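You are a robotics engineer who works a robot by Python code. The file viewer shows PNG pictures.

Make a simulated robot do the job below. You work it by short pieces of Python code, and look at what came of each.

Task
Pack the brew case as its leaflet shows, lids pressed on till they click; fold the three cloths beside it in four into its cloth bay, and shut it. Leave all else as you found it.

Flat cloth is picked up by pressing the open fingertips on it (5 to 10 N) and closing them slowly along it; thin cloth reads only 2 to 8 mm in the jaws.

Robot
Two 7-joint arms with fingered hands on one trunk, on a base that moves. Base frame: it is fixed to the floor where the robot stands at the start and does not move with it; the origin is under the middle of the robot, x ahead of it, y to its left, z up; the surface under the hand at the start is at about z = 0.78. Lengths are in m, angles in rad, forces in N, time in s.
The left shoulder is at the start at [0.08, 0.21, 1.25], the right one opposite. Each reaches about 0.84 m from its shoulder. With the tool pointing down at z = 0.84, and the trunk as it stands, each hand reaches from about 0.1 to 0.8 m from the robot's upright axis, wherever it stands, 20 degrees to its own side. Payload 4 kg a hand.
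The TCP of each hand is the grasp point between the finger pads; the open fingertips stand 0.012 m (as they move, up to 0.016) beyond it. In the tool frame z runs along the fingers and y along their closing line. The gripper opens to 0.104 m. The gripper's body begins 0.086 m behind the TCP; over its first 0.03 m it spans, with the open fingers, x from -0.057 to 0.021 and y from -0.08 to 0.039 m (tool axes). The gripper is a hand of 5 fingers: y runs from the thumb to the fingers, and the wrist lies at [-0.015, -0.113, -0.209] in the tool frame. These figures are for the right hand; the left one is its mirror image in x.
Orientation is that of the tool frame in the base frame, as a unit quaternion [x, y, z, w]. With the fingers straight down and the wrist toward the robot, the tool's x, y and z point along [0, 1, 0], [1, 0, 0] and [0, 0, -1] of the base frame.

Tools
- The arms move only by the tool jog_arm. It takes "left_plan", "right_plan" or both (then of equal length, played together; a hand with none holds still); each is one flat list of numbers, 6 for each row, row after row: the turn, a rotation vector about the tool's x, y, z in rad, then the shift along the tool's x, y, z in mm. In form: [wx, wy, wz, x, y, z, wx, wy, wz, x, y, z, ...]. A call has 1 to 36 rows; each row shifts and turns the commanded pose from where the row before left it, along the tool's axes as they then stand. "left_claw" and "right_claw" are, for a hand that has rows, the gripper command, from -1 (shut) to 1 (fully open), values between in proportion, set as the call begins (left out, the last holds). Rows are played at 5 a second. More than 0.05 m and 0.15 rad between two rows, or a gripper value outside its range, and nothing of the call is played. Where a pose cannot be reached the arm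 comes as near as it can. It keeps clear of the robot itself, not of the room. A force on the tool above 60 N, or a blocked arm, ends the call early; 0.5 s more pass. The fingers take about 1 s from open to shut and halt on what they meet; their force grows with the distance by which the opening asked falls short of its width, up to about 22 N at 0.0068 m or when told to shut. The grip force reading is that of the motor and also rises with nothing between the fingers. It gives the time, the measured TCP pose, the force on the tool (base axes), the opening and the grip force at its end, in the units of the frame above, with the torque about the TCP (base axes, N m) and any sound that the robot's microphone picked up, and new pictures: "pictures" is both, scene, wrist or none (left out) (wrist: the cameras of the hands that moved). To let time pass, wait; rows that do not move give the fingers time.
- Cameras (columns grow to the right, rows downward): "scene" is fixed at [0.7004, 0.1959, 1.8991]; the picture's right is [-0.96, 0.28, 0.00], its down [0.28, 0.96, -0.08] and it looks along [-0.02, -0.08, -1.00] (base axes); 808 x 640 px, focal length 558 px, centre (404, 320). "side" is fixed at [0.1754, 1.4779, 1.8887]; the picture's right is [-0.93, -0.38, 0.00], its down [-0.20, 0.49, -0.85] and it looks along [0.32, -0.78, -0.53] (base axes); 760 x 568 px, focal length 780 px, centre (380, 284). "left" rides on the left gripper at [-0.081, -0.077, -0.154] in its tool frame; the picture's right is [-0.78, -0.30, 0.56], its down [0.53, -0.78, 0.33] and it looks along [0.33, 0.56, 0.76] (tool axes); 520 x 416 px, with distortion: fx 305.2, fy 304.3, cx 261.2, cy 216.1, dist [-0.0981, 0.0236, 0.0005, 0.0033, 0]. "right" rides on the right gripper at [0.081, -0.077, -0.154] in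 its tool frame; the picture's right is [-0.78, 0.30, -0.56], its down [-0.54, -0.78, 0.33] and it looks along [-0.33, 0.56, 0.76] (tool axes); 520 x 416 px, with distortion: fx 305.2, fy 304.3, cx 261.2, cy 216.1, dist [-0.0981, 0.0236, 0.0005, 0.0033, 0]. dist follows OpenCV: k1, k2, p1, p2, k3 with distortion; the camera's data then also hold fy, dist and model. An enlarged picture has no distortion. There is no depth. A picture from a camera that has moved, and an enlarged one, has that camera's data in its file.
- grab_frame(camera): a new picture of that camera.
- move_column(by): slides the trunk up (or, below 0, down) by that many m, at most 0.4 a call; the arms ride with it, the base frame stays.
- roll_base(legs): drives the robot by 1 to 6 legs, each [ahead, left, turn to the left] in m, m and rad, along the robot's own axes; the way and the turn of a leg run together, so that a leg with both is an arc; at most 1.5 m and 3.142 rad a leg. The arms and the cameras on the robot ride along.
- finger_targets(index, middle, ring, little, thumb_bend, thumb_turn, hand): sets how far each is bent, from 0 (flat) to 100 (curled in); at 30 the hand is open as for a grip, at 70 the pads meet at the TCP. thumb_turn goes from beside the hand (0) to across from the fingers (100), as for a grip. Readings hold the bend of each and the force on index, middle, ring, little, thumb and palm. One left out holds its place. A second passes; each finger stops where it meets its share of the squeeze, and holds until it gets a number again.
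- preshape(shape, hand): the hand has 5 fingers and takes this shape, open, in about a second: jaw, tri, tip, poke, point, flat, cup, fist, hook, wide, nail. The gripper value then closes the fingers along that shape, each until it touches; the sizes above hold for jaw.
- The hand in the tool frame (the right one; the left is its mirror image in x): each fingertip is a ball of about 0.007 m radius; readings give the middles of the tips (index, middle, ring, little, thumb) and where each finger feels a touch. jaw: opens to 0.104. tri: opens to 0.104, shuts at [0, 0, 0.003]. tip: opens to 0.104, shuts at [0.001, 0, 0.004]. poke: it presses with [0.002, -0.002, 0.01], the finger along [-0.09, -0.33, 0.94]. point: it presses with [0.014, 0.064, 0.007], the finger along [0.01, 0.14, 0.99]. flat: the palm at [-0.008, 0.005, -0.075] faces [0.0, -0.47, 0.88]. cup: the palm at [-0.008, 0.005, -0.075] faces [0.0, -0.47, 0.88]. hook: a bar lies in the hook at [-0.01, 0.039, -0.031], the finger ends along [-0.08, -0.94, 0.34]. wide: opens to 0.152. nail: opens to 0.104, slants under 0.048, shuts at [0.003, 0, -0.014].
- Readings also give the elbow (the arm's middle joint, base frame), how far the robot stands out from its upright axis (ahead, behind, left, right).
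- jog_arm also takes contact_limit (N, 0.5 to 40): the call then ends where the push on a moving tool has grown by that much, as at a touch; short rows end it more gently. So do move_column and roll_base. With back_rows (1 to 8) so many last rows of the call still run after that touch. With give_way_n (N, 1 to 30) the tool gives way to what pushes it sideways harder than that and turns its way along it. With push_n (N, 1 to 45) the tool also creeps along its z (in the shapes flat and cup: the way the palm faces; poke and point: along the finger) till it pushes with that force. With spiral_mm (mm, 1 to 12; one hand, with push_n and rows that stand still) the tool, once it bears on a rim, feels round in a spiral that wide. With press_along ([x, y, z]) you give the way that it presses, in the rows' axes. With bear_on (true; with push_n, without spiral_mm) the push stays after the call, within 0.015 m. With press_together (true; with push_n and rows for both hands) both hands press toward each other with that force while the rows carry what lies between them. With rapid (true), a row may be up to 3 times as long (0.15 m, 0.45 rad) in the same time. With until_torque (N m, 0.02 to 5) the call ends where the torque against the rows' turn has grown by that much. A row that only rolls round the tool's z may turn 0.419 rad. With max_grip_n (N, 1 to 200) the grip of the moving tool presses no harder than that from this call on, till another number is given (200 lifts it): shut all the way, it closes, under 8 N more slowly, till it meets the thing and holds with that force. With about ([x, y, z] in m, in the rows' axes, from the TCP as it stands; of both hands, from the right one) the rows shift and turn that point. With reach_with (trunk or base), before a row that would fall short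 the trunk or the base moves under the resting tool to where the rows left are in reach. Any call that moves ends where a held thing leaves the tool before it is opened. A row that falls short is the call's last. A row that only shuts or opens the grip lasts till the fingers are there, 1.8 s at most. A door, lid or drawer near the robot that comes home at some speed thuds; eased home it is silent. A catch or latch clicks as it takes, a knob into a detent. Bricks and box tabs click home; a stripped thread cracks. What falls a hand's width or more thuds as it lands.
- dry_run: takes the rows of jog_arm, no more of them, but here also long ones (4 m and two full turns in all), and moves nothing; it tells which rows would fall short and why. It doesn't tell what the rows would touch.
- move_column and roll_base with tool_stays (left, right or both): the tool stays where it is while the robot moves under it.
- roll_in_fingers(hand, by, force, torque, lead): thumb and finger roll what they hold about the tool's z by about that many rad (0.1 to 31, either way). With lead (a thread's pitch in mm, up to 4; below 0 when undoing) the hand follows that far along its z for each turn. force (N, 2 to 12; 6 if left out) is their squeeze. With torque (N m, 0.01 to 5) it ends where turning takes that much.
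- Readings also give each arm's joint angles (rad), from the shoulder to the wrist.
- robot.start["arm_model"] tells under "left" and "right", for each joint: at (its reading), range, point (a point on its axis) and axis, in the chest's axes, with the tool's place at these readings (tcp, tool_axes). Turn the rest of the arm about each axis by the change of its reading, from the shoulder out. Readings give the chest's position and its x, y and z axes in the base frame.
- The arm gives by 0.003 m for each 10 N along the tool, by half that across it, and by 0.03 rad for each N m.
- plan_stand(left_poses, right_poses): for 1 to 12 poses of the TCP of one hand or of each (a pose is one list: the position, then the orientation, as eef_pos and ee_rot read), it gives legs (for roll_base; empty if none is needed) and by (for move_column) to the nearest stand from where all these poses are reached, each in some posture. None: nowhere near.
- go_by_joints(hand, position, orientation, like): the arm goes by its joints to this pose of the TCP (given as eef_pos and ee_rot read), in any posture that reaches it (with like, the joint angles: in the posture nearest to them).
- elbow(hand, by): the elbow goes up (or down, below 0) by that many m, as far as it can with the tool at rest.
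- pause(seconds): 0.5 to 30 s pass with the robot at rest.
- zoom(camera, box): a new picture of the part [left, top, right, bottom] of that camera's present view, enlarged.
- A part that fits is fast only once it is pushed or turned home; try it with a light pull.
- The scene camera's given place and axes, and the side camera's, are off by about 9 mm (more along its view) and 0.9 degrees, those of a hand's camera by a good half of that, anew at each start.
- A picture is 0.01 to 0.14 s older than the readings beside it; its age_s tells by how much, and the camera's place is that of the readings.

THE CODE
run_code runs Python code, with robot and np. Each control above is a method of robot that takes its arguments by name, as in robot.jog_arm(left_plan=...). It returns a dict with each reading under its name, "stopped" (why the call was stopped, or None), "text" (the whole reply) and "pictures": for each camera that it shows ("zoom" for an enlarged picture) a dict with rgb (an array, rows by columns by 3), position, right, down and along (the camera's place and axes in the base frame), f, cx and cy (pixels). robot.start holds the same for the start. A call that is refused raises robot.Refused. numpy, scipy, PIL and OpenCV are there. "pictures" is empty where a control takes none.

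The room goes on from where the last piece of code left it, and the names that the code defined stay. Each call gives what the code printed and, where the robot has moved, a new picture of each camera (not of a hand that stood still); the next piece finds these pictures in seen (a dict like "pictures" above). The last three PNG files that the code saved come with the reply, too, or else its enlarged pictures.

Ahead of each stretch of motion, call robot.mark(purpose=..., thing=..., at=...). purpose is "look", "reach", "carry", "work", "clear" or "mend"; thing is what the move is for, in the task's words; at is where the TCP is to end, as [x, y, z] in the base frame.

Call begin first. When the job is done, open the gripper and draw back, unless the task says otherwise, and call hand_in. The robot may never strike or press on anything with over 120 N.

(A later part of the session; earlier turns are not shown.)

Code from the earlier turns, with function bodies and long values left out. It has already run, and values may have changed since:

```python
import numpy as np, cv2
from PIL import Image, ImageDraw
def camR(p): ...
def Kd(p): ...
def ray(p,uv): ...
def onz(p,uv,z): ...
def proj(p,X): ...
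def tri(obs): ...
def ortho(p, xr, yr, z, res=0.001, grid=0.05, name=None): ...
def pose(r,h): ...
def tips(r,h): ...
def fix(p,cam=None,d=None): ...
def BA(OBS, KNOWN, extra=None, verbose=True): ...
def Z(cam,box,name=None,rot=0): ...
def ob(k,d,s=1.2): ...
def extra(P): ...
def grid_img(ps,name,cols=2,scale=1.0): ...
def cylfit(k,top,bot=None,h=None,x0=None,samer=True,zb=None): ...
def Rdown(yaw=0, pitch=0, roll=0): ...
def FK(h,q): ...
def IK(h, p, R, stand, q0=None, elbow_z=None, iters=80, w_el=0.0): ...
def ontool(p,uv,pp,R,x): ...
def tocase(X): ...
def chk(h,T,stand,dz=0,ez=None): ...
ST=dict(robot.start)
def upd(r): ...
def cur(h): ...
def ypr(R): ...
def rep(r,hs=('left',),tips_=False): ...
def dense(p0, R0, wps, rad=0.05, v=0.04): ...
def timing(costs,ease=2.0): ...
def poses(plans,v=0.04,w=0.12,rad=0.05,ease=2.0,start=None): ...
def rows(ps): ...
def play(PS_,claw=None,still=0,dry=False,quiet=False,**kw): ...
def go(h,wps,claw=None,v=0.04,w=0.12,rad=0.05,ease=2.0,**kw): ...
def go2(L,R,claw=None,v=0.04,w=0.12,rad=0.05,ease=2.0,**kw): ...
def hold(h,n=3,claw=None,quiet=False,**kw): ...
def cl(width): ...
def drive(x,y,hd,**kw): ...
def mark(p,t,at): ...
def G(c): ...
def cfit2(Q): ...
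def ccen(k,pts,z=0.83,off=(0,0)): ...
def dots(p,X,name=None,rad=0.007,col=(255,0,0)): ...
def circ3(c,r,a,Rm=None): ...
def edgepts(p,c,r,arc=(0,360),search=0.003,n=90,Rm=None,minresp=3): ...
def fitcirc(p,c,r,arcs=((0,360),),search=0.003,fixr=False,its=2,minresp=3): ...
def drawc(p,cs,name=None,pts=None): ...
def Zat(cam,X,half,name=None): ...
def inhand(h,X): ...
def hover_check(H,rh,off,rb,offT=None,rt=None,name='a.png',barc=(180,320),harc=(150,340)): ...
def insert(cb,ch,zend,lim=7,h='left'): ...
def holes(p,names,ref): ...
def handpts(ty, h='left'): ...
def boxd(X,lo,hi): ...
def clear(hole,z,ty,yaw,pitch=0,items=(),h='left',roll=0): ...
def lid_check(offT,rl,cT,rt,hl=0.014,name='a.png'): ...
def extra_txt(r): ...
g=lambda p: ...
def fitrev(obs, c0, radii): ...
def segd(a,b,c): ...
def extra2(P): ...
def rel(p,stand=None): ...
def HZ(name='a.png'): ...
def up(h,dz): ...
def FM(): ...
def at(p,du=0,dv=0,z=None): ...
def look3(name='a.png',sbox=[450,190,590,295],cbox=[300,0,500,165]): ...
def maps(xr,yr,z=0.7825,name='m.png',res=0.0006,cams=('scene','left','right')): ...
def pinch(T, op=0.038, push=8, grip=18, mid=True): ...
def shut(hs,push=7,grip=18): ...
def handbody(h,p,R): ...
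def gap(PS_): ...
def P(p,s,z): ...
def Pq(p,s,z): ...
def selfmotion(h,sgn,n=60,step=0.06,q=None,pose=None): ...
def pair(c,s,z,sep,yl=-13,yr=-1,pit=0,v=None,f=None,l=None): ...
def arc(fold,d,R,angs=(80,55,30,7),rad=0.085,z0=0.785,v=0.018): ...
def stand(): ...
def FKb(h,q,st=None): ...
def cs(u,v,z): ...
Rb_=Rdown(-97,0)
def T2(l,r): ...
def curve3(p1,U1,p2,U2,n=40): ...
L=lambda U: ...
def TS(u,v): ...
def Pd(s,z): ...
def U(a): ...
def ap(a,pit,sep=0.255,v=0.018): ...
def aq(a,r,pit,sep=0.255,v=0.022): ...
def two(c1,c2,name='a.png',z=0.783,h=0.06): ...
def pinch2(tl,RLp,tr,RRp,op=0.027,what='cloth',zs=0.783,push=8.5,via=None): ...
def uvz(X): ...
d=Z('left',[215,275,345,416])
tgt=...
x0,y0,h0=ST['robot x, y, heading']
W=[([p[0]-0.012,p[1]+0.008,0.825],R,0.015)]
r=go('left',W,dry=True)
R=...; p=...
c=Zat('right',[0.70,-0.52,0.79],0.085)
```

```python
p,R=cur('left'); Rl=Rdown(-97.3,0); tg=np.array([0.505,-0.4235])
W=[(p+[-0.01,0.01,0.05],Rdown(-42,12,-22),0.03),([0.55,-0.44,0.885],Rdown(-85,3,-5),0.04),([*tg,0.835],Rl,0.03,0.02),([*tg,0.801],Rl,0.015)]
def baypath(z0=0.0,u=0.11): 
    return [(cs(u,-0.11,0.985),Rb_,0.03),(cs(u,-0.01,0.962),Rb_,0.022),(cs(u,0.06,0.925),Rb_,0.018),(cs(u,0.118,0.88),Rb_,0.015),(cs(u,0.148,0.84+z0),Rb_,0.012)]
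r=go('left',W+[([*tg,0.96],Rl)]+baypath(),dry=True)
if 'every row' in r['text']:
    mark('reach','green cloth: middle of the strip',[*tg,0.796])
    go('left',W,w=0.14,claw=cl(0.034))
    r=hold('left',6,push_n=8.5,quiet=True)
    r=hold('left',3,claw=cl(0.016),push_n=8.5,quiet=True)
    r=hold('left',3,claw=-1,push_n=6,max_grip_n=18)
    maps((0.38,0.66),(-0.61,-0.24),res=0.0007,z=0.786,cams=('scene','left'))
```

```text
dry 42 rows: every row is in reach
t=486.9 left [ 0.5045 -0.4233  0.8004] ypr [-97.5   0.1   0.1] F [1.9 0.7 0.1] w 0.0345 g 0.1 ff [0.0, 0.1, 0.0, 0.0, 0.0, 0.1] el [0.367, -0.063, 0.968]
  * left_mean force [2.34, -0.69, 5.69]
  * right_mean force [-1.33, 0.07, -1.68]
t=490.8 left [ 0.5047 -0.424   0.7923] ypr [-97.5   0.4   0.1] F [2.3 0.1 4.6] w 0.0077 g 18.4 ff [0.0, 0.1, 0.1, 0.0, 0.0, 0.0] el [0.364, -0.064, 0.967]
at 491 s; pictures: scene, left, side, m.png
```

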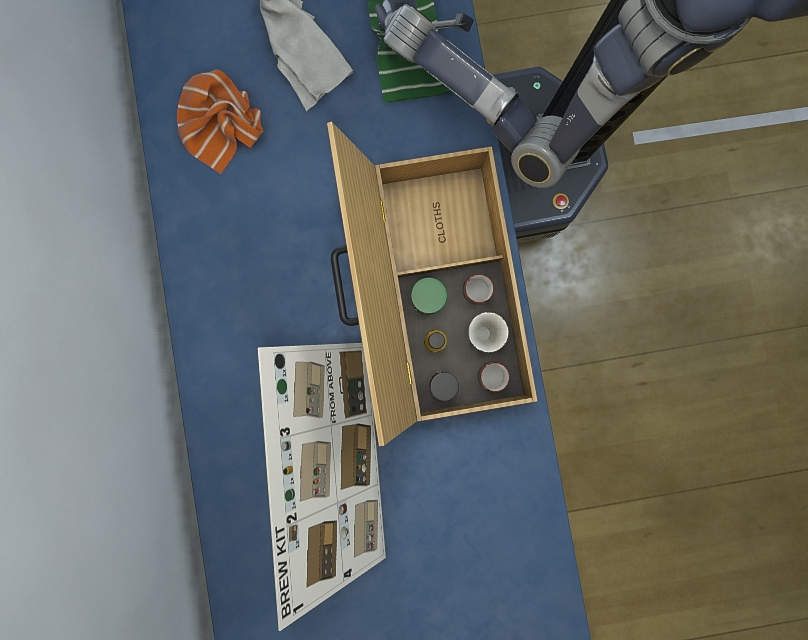

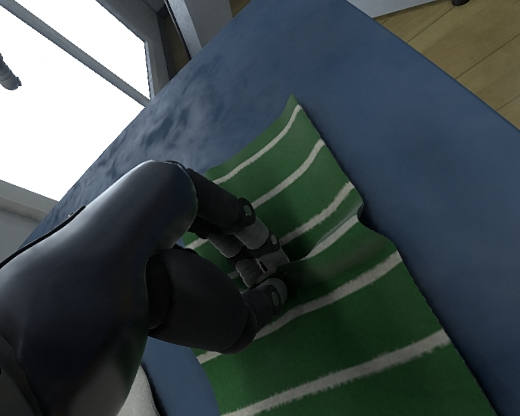

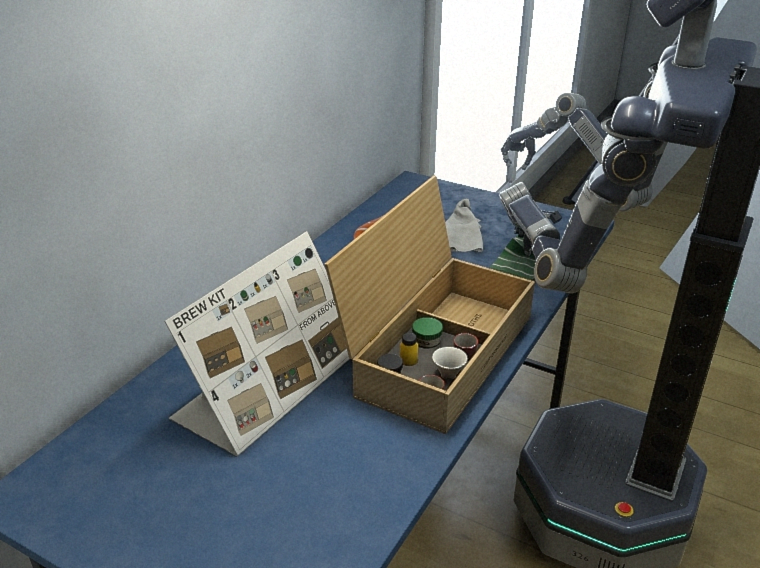

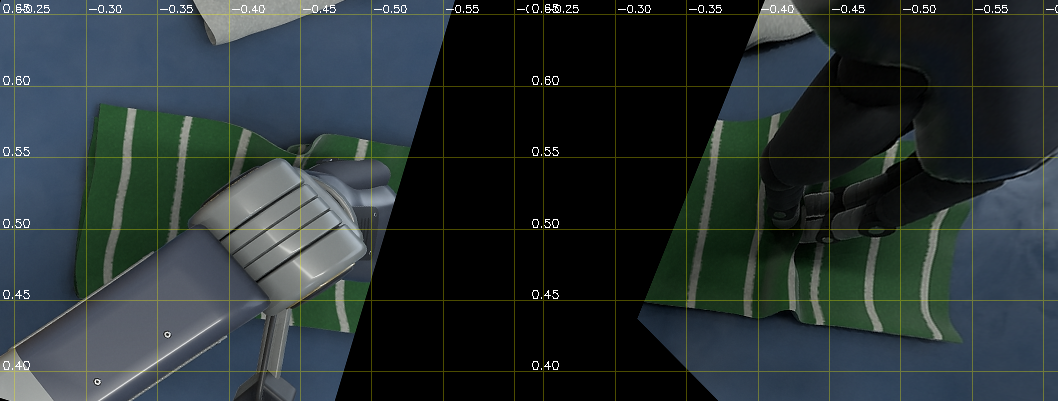

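```python
p,R=cur('left')
W=[(p+[0,0,0.06],R,0.015),(p+[0.005,0.02,0.18],R,0.03)]+baypath()[:1]
mark('carry','green cloth into the cloth bay',baypath()[-1][0])
go('left',W)
a,b=look3('a.png',sbox=[450,150,590,290],cbox=[350,20,510,150]); c=Z('left',[170,170,480,416],'b.png')
```

```text
t=495.0 left [ 0.5264 -0.2529  0.9802] ypr [-96.7  -0.5  -0.1] F [ 1.  -0.8 -1.2] w 0.0018 g 18.3 ff [0.0, 0.0, 0.0, 0.1, 0.0, 0.1] el [0.384, 0.011, 0.995]
   off target left [-0.3 -1.2 -4.8]
at 496 s; pictures: scene, left, side, a.png, b.png
```

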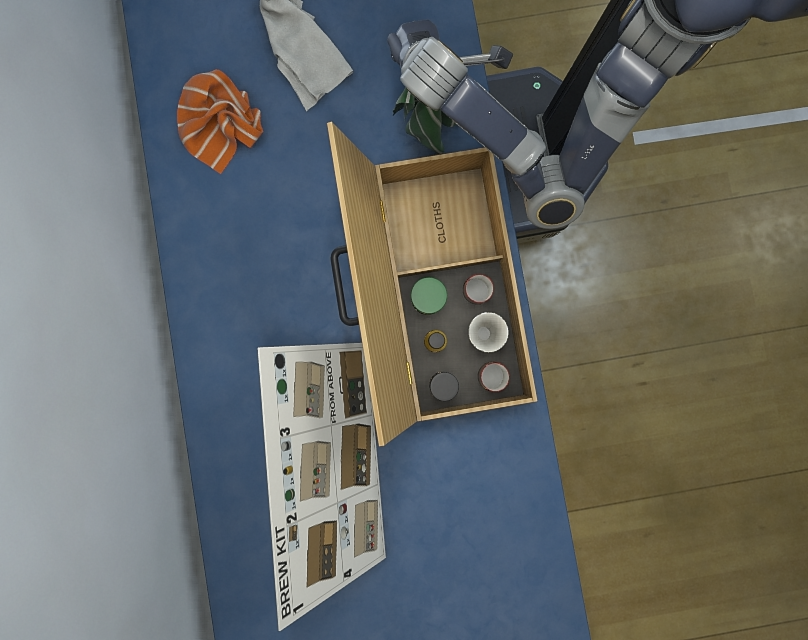

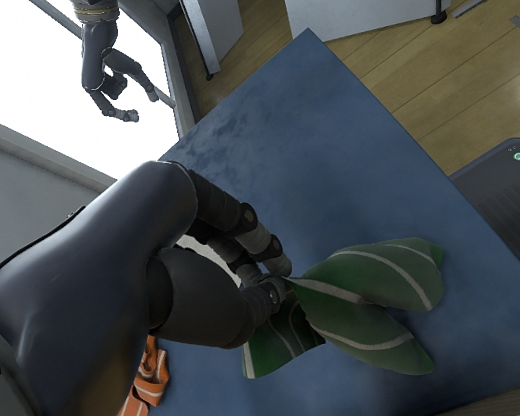

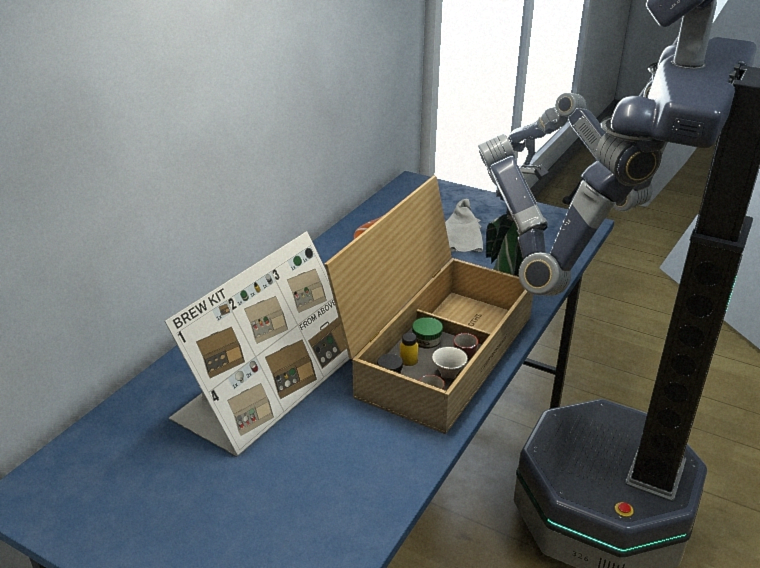

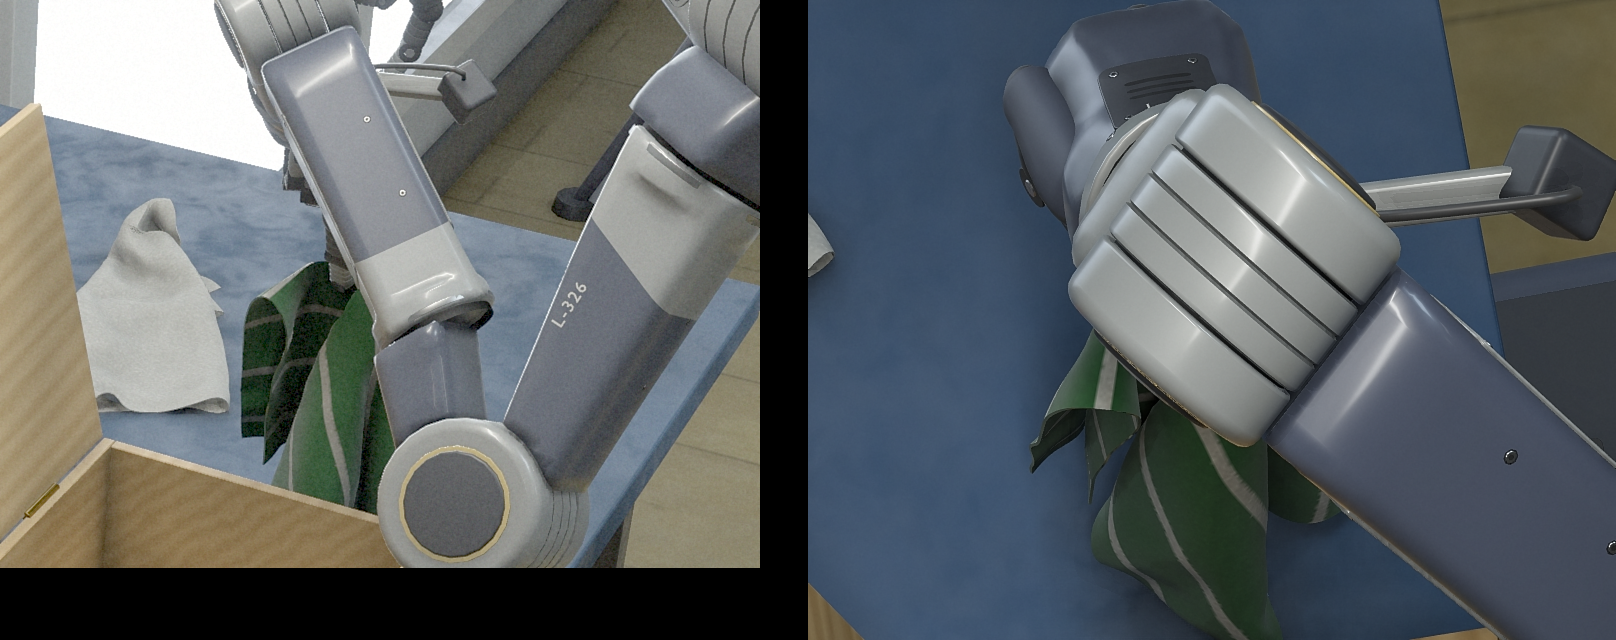

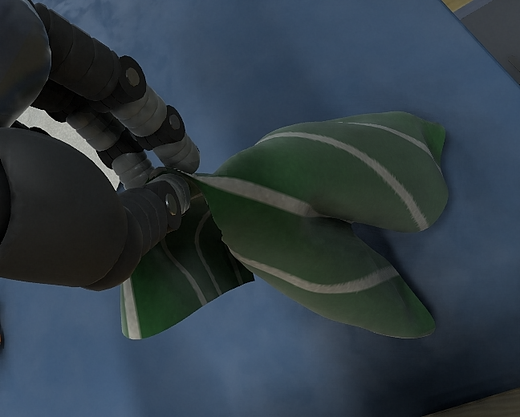

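```python
p,R=cur('left')
W=[([0.50,-0.30,1.03],R,0.025),([0.465,-0.35,1.05],R,0.02)]
r=go('left',W,dry=True)
if 'every row' in r['text']:
    mark('mend','green cloth: lay it out again',W[-1][0]); go('left',W)
    a,b=look3('a.png',sbox=[460,140,620,290],cbox=[350,0,510,130]); c=Z('left',[170,170,480,416],'b.png')
```

```text
dry 9 rows: every row is in reach
t=500.7 left [ 0.4646 -0.3496  1.0506] ypr [-96.9  -0.5  -0.1] F [ 3.8  0.2 -1.4] w 0.0018 g 18.2 ff [0.0, 0.1, 0.0, 0.0, 0.1, 0.0] el [0.478, -0.031, 1.045]
at 501 s; pictures: scene, left, side, a.png, b.png
```

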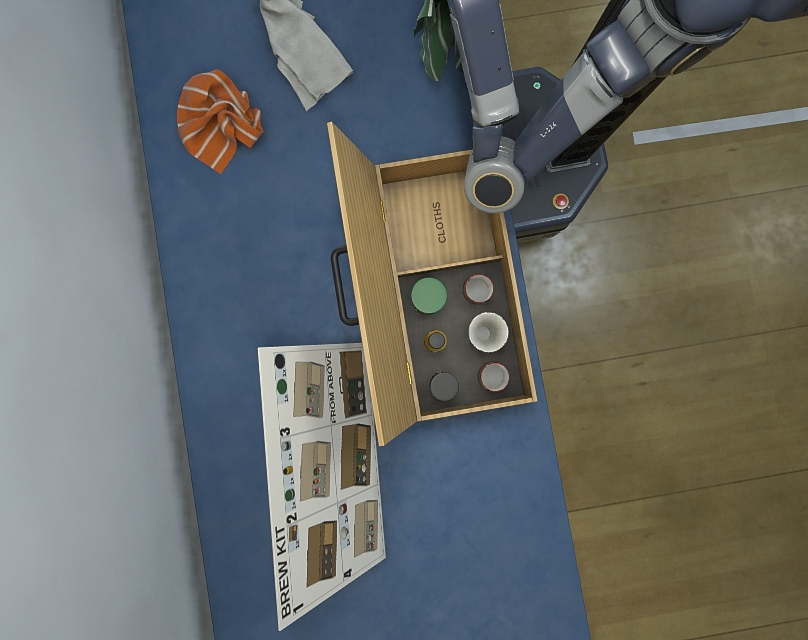

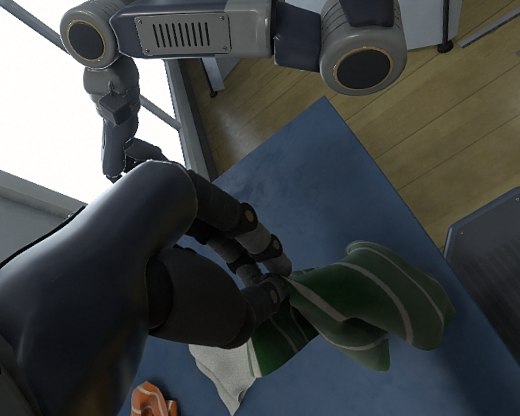

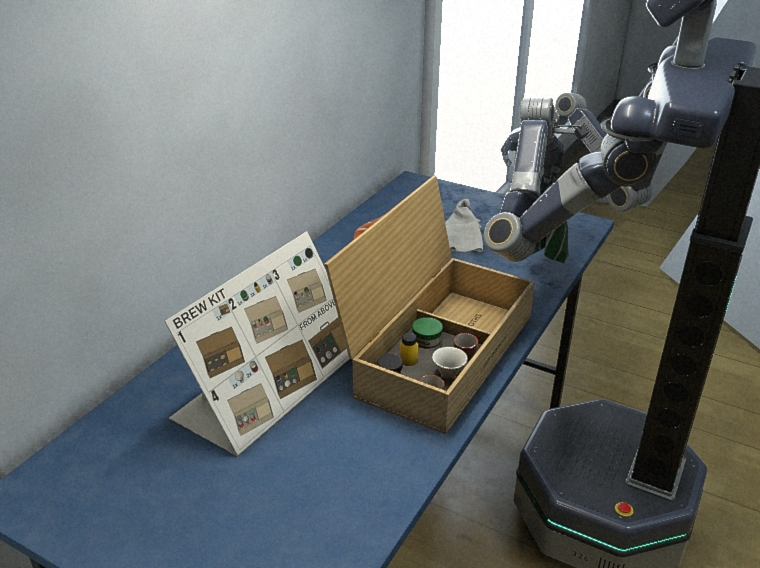

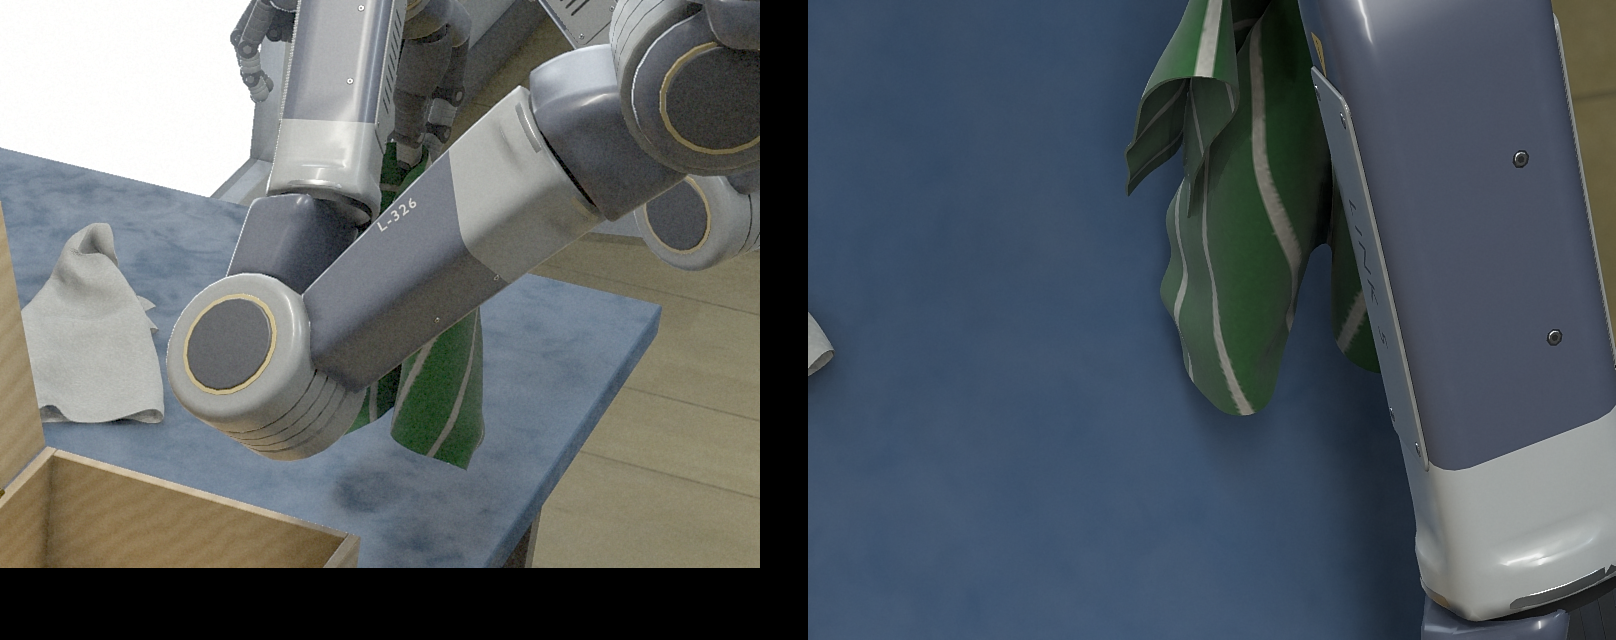

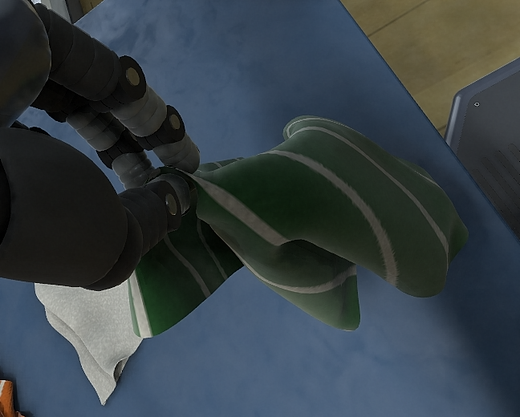

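```python
p,R=cur('left'); d=np.array([*U(-60),0])
def Pd(s,z): q=p+d*s; q[2]=z; return q
W=[(Pd(0.03,1.018),Rdown(-92,0),0.02),(Pd(0.065,0.995),Rdown(-87,0),0.022),(Pd(0.19,0.875),Rdown(-68,0),0.024),(Pd(0.225,0.84),Rdown(-62,0),0.02)]
PS=poses({'left':W}); P2=dict(PS); P2['right']=[cur('right')]*len(PS['left']); gap(P2); r=play(PS,dry=True)
if 'every row' in r['text']:
    mark('mend','green cloth: lay it out again',W[-1][0]); play(PS)
    maps((0.38,0.70),(-0.62,-0.24),res=0.0007,z=0.785)
    a,b=look3('a.png',sbox=[470,190,600,290],cbox=[340,0,490,125])
```

```text
hand gap 0.077, tcp distance 0.168..0.385
dry 16 rows: every row is in reach
t=508.3 left [ 0.5776 -0.5442  0.8402] ypr [-62.2   0.1   0.2] F [ 2.2 -1.5 -1. ] w 0.0018 g 17.7 ff [0.1, 0.1, 0.0, 0.0, 0.1, 0.0] el [0.462, -0.145, 1.025]
at 509 s; pictures: scene, left, side, m.png, a.png
```

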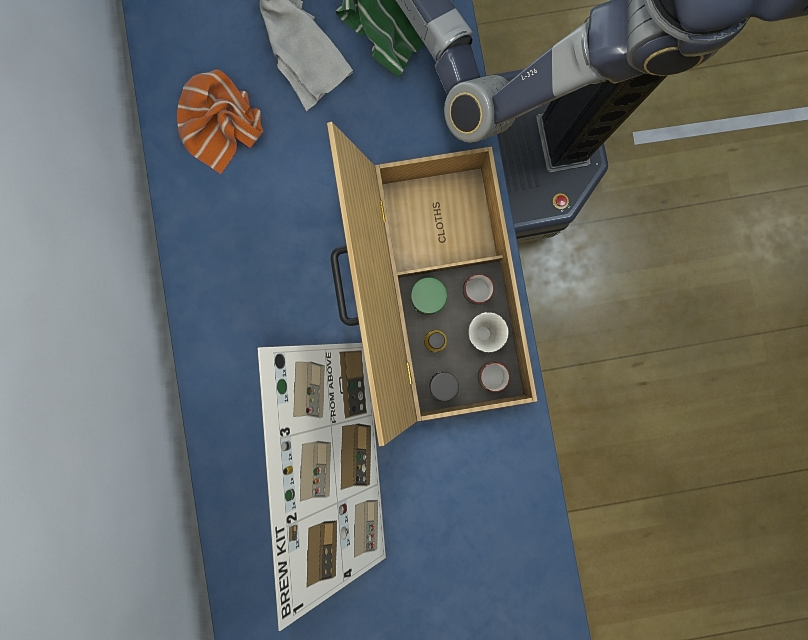

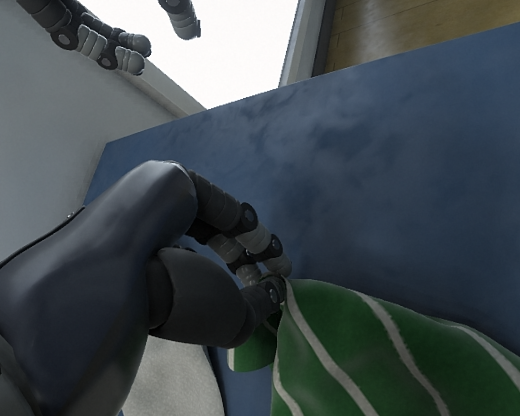

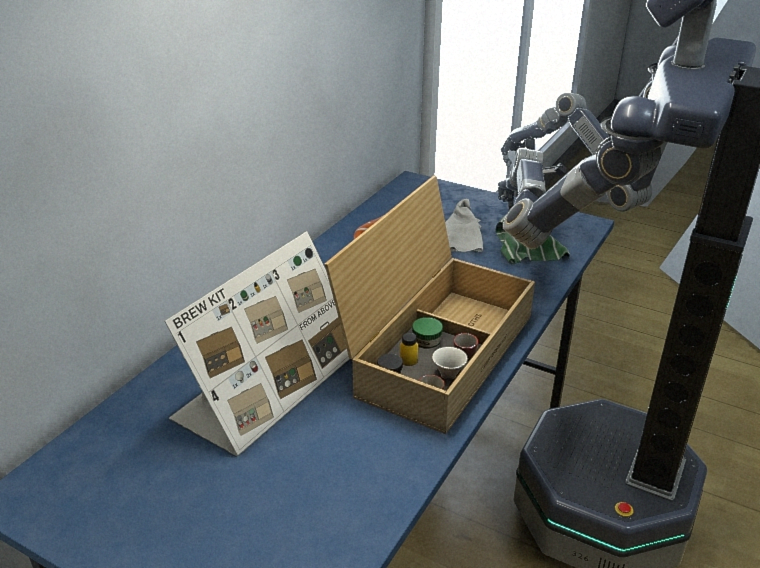

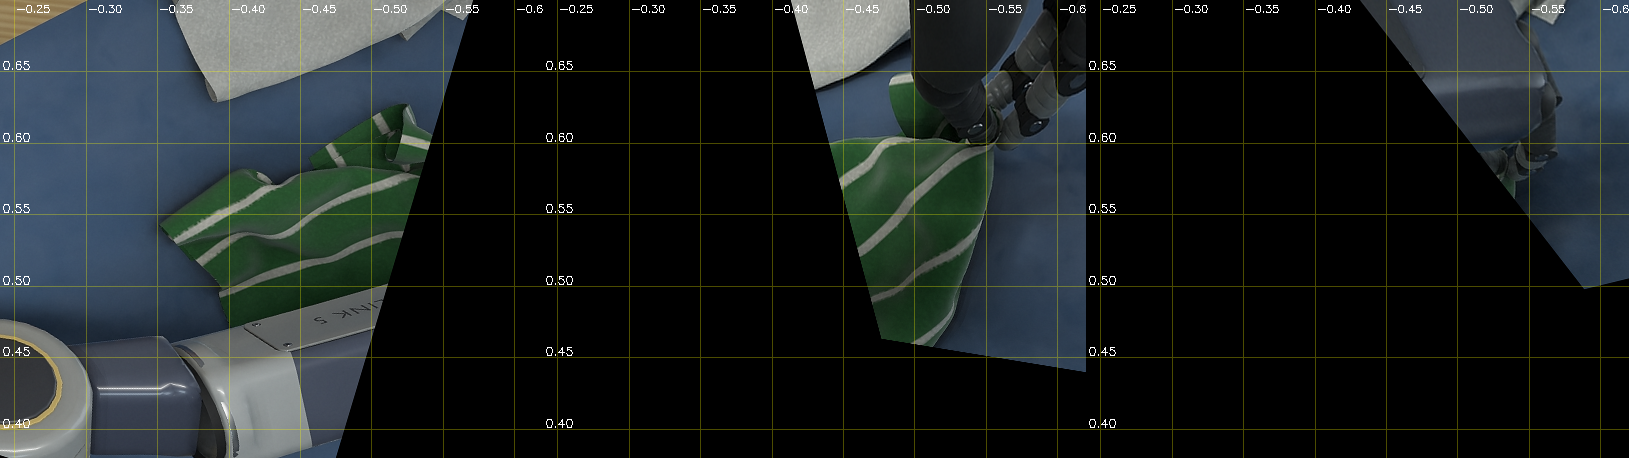

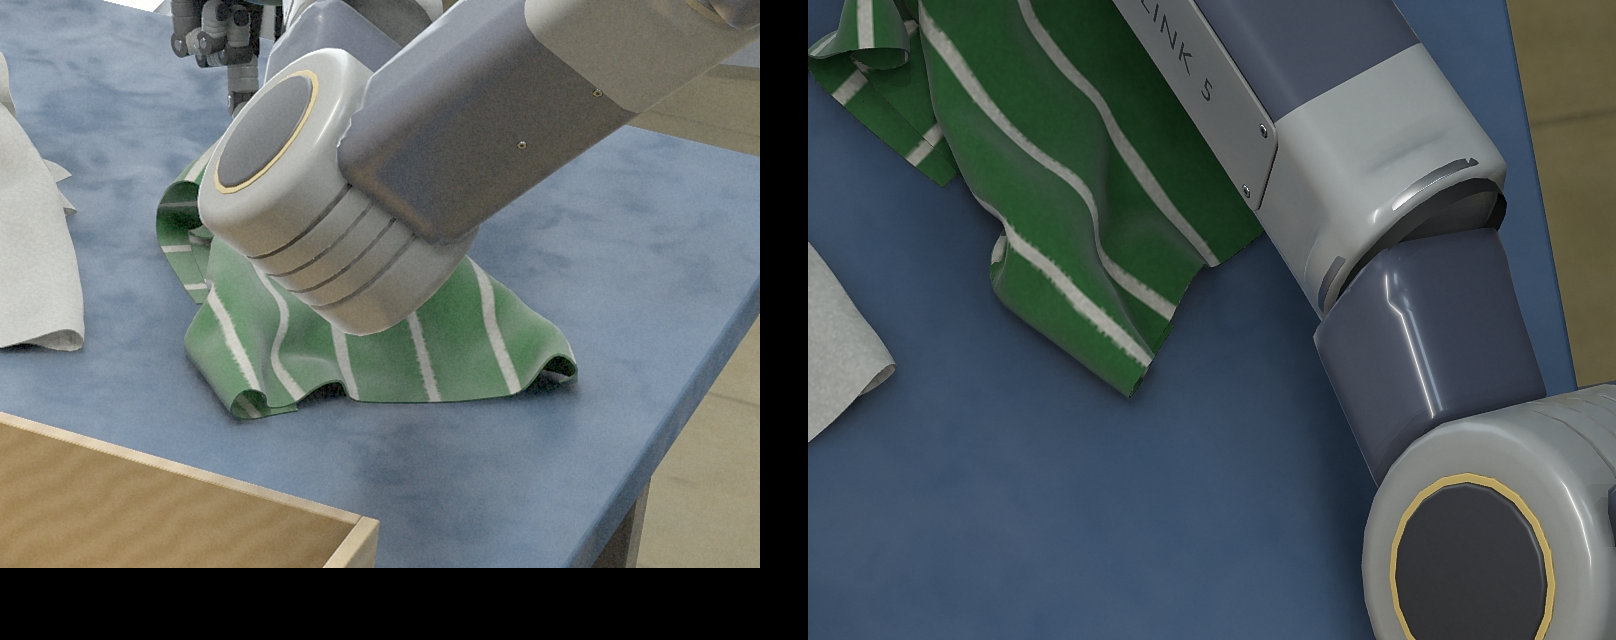

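```python
p,R=cur('left')
W=[([0.565,-0.49,0.96],Rdown(-57,0),0.03),([0.61,-0.46,1.052],Rdown(-50,5),0.025)]
PS=poses({'left':W}); P2=dict(PS); P2['right']=[cur('right')]*len(PS['left']); gap(P2)
r=go('left',W+[([0.575,-0.456,1.018],Rdown(-50,5)),([0.43,-0.44,0.875],Rdown(-50,0)),([0.40,-0.436,0.845],Rdown(-50,0))],dry=True)
if 'every row' in r['text']:
    mark('mend','green cloth: lay it out again',[0.40,-0.436,0.845]); play(PS)
    a=Z('side',[440,130,600,270]); c=Z('left',[170,170,480,416]); grid_img([g(a),g(c)],'a.png',scale=1.2)
```

```text
hand gap 0.066, tcp distance 0.167..0.253
dry 17 rows: every row is in reach
t=514.3 left [ 0.6104 -0.4589  1.0523] ypr [-49.6   4.7  -0.4] F [-0.4  0.  -1.9] w 0.0018 g 18.1 ff [0.0, 0.0, 0.0, 0.0, 0.0, 0.1] el [0.507, -0.112, 1.068]
at 514 s; pictures: scene, left, side, a.png
```

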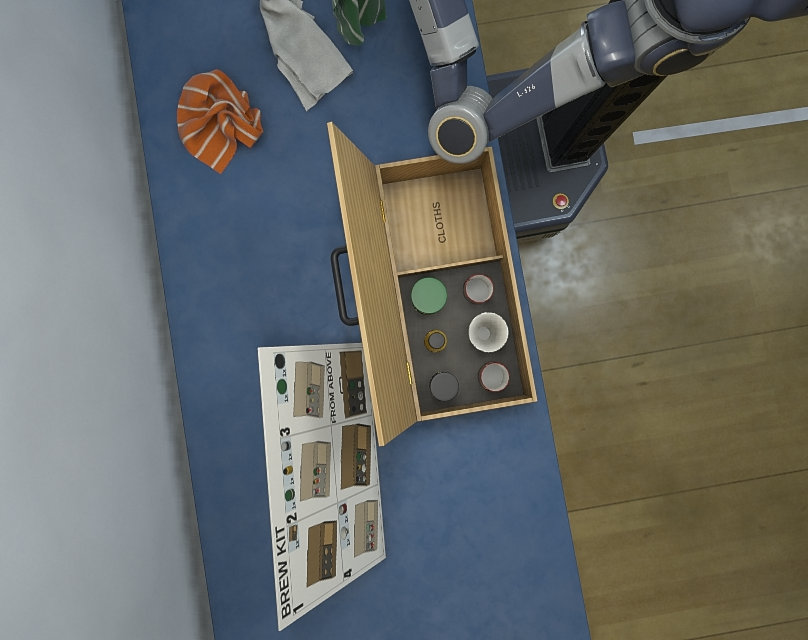

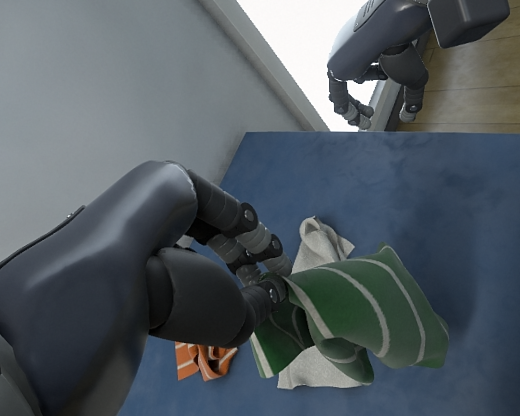

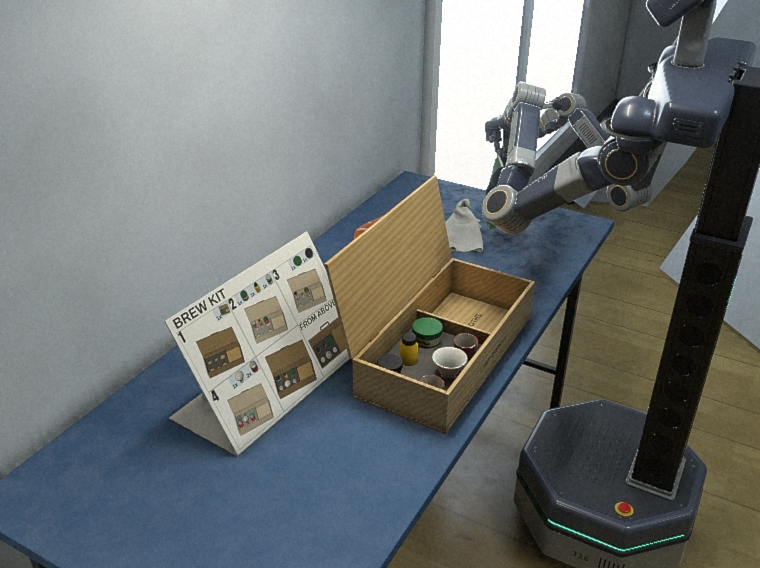

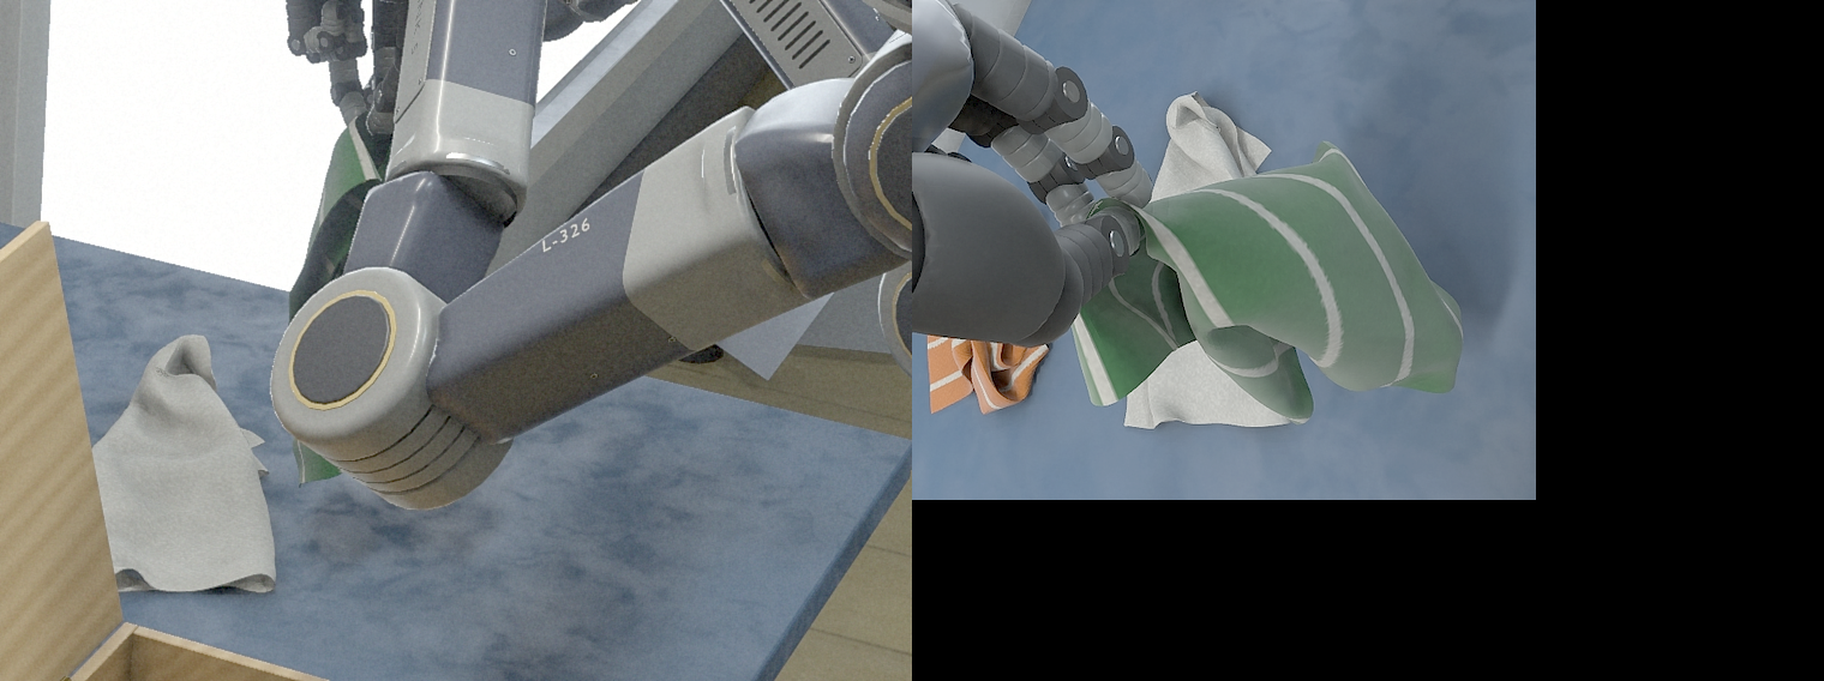

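```python
p,R=cur('left'); d=np.array([*U(166),0])
W=[(Pd(0.03,1.02),Rdown(-50,4),0.02),(Pd(0.06,0.997),Rdown(-50,3),0.022),(Pd(0.185,0.875),Rdown(-48,0),0.024),(Pd(0.22,0.84),Rdown(-46,0),0.02)]
r=go('left',W,dry=True)
if 'every row' in r['text']:
    mark('mend','green cloth: lay it out again',W[-1][0]); go('left',W)
    maps((0.36,0.70),(-0.62,-0.26),res=0.0007,z=0.785)
```

```text
dry 16 rows: every row is in reach
t=520.8 left [ 0.3983 -0.4058  0.8387] ypr [-46.3   0.2   0.3] F [ 5.3  2.3 -0.3] w 0.0018 g 17.9 ff [0.0, 0.1, 0.0, 0.0, 0.1, 0.0] el [0.343, -0.023, 0.968]
   off target left [ 1.4 -0.1 -1.3]
at 521 s; pictures: scene, left, side, m.png
```

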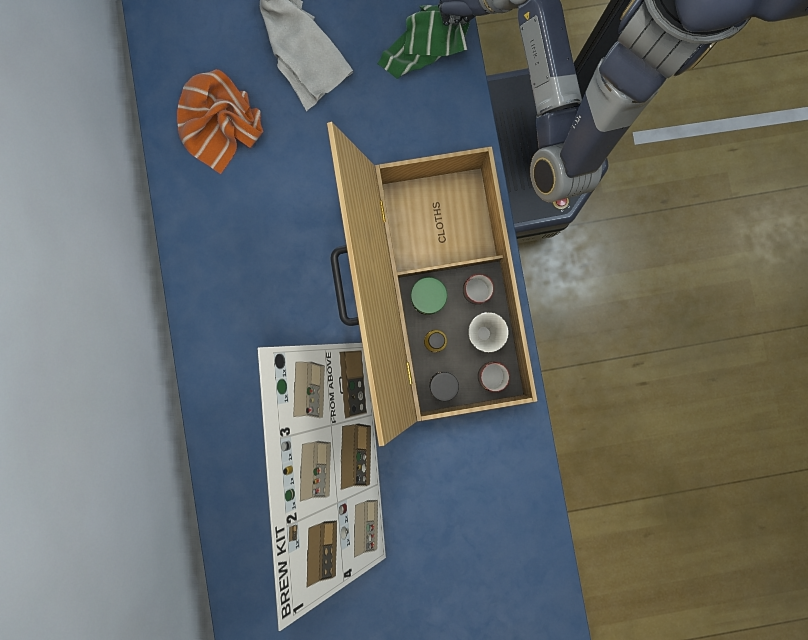

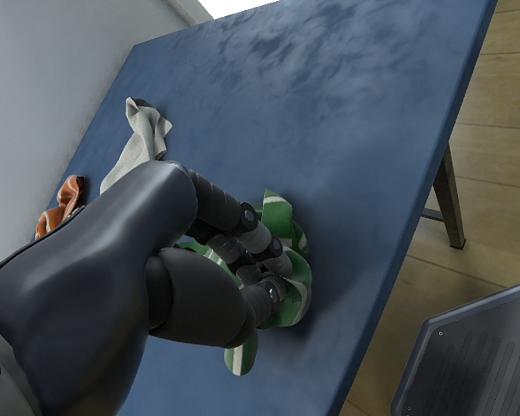

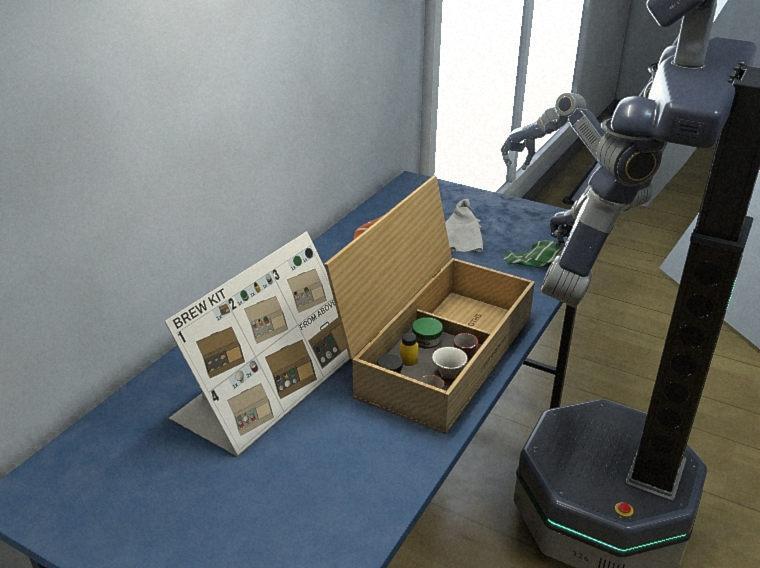

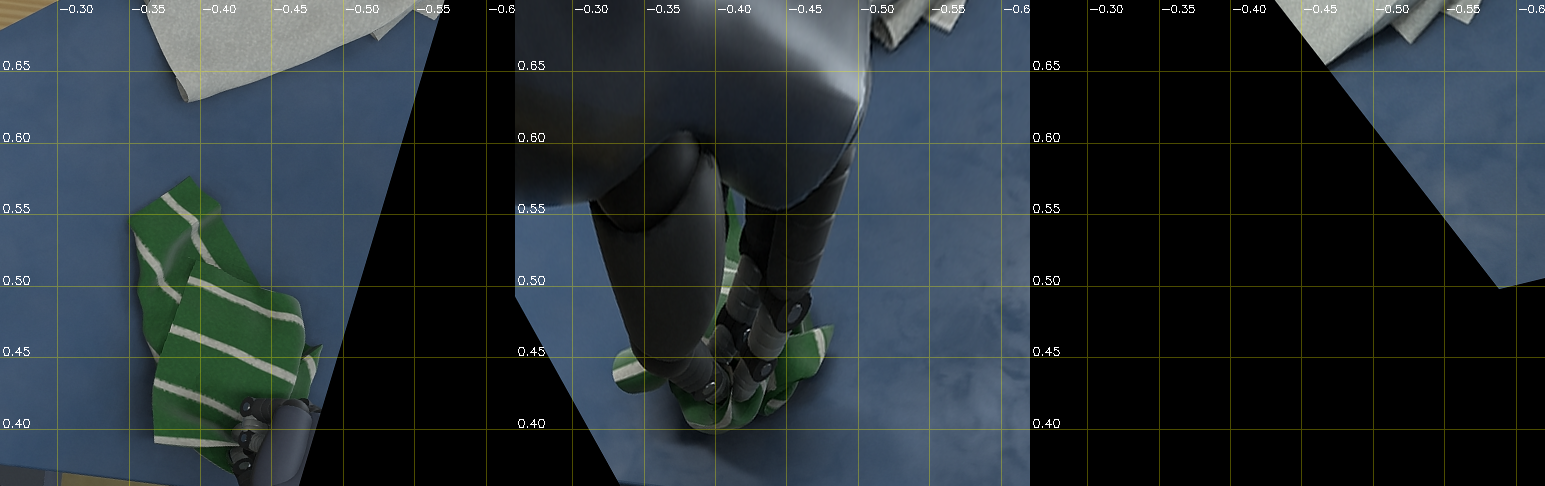

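```python
a=Z('side',[495,225,570,280]); b=Z('scene',[370,0,480,88]); grid_img([g(a),g(b)],'a.png'); c=Z('left',[200,170,350,390]); Image.fromarray(g(c)).resize((1040,834)).save('b.png')
```

```text
at 525 s; pictures: a.png, b.png
```

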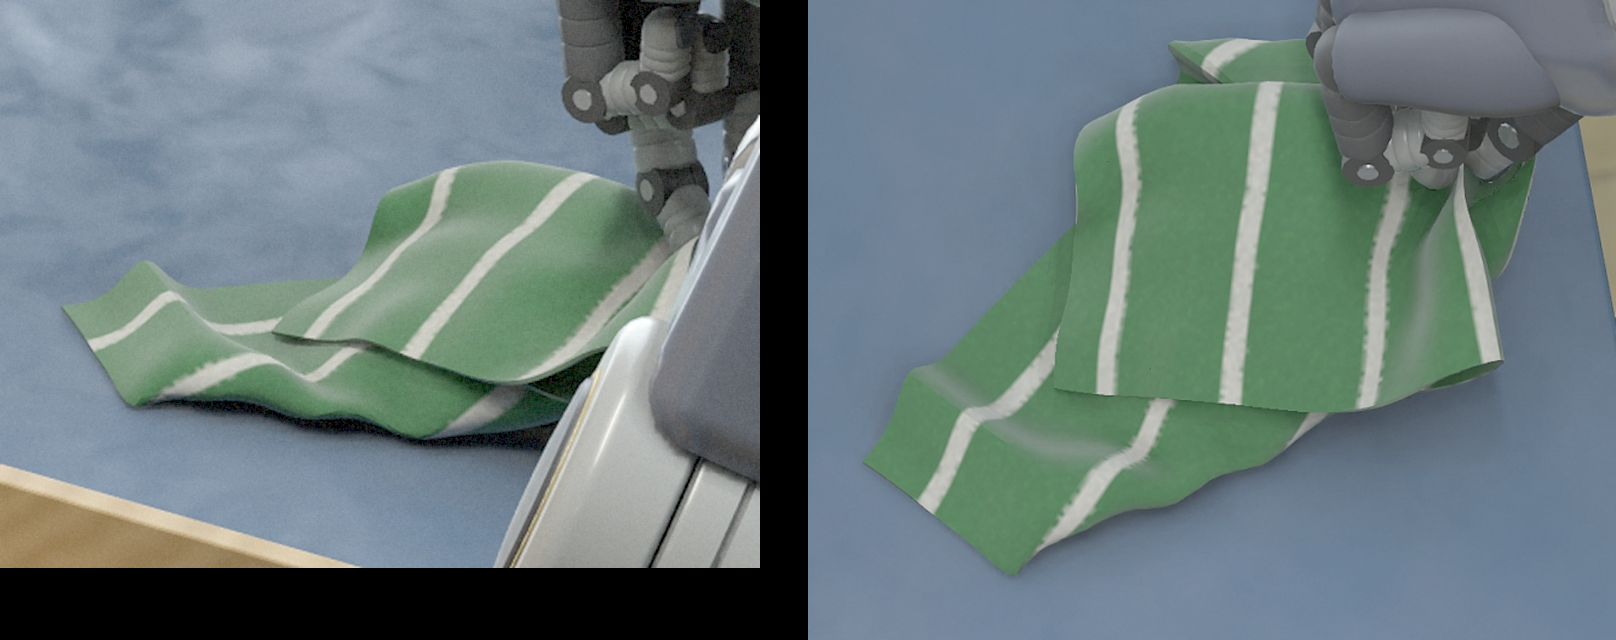

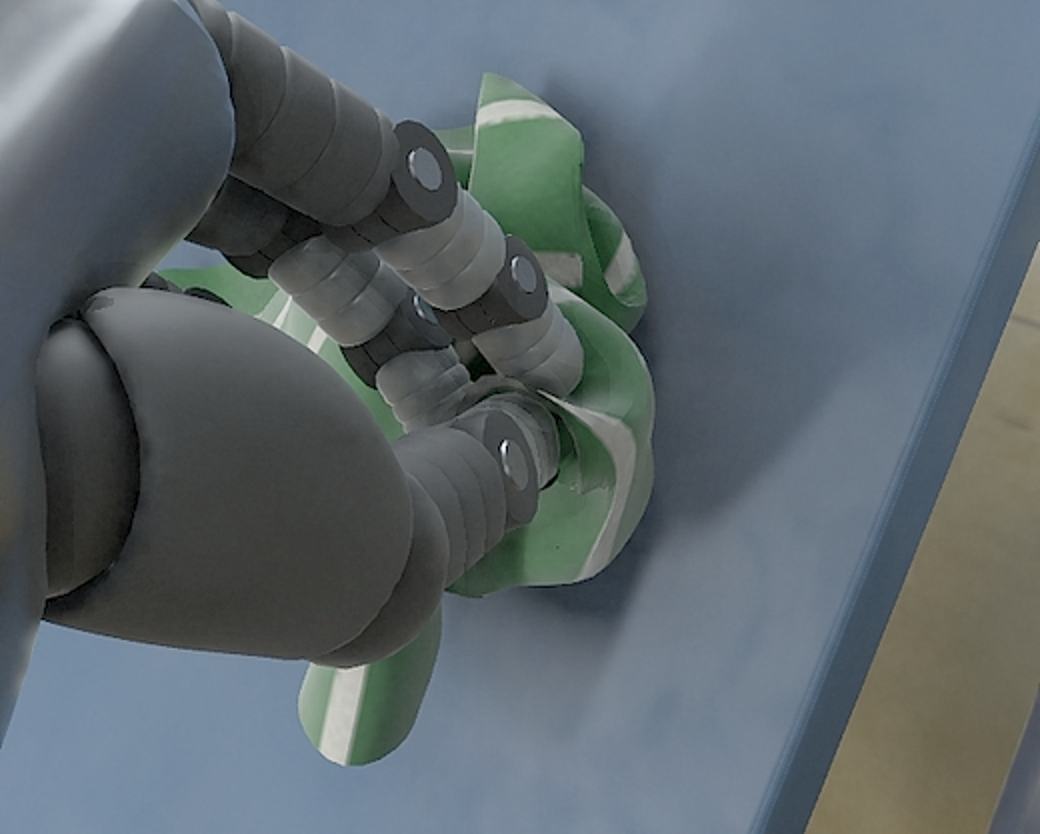

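```python
p,R=cur('left')
Lw=[([0.42,-0.33,0.855],Rdown(-42,0),0.02),([0.49,-0.255,0.848],Rdown(-35,0),0.02)]
Rw=[([0.59,-0.58,0.91],Rdown(20,3),0.03),([0.56,-0.44,0.875],Rdown(38,0.4),0.03)]
PS=poses({'left':Lw,'right':Rw}); gap(PS); r=play(PS,dry=True)
if 'every row' in r['text']:
    mark('mend','green cloth: take a hem corner',[0.545,-0.39,0.794]); play(PS,claw={'right':cl(0.027)})
    maps((0.38,0.64),(-0.52,-0.22),res=0.0005,z=0.785)
```

```text
hand gap 0.114, tcp distance 0.200..0.364
dry 12 rows: every row is in reach
t=531.2 left [ 0.4885 -0.2551  0.8476] ypr [-35.    0.2  -0.2] F [ 2.3  0.3 -0.6] w 0.0015 g 17.6 ff [0.1, 0.0, 0.0, 0.1, 0.1, 0.0] el [0.378, 0.122, 1.075]
t=531.2 right [ 0.56   -0.4394  0.8752] ypr [37.9  0.4 -0.2] F [ 0.  -0.2 -1.1] w 0.0284 g 0.0 ff [0.1, 0.0, 0.0, 0.0, 0.0, 0.0] el [0.208, -0.516, 0.949]
   off target left [-1.5 -0.1 -0.4]
at 532 s; pictures: scene, right, left, side, m.png
```

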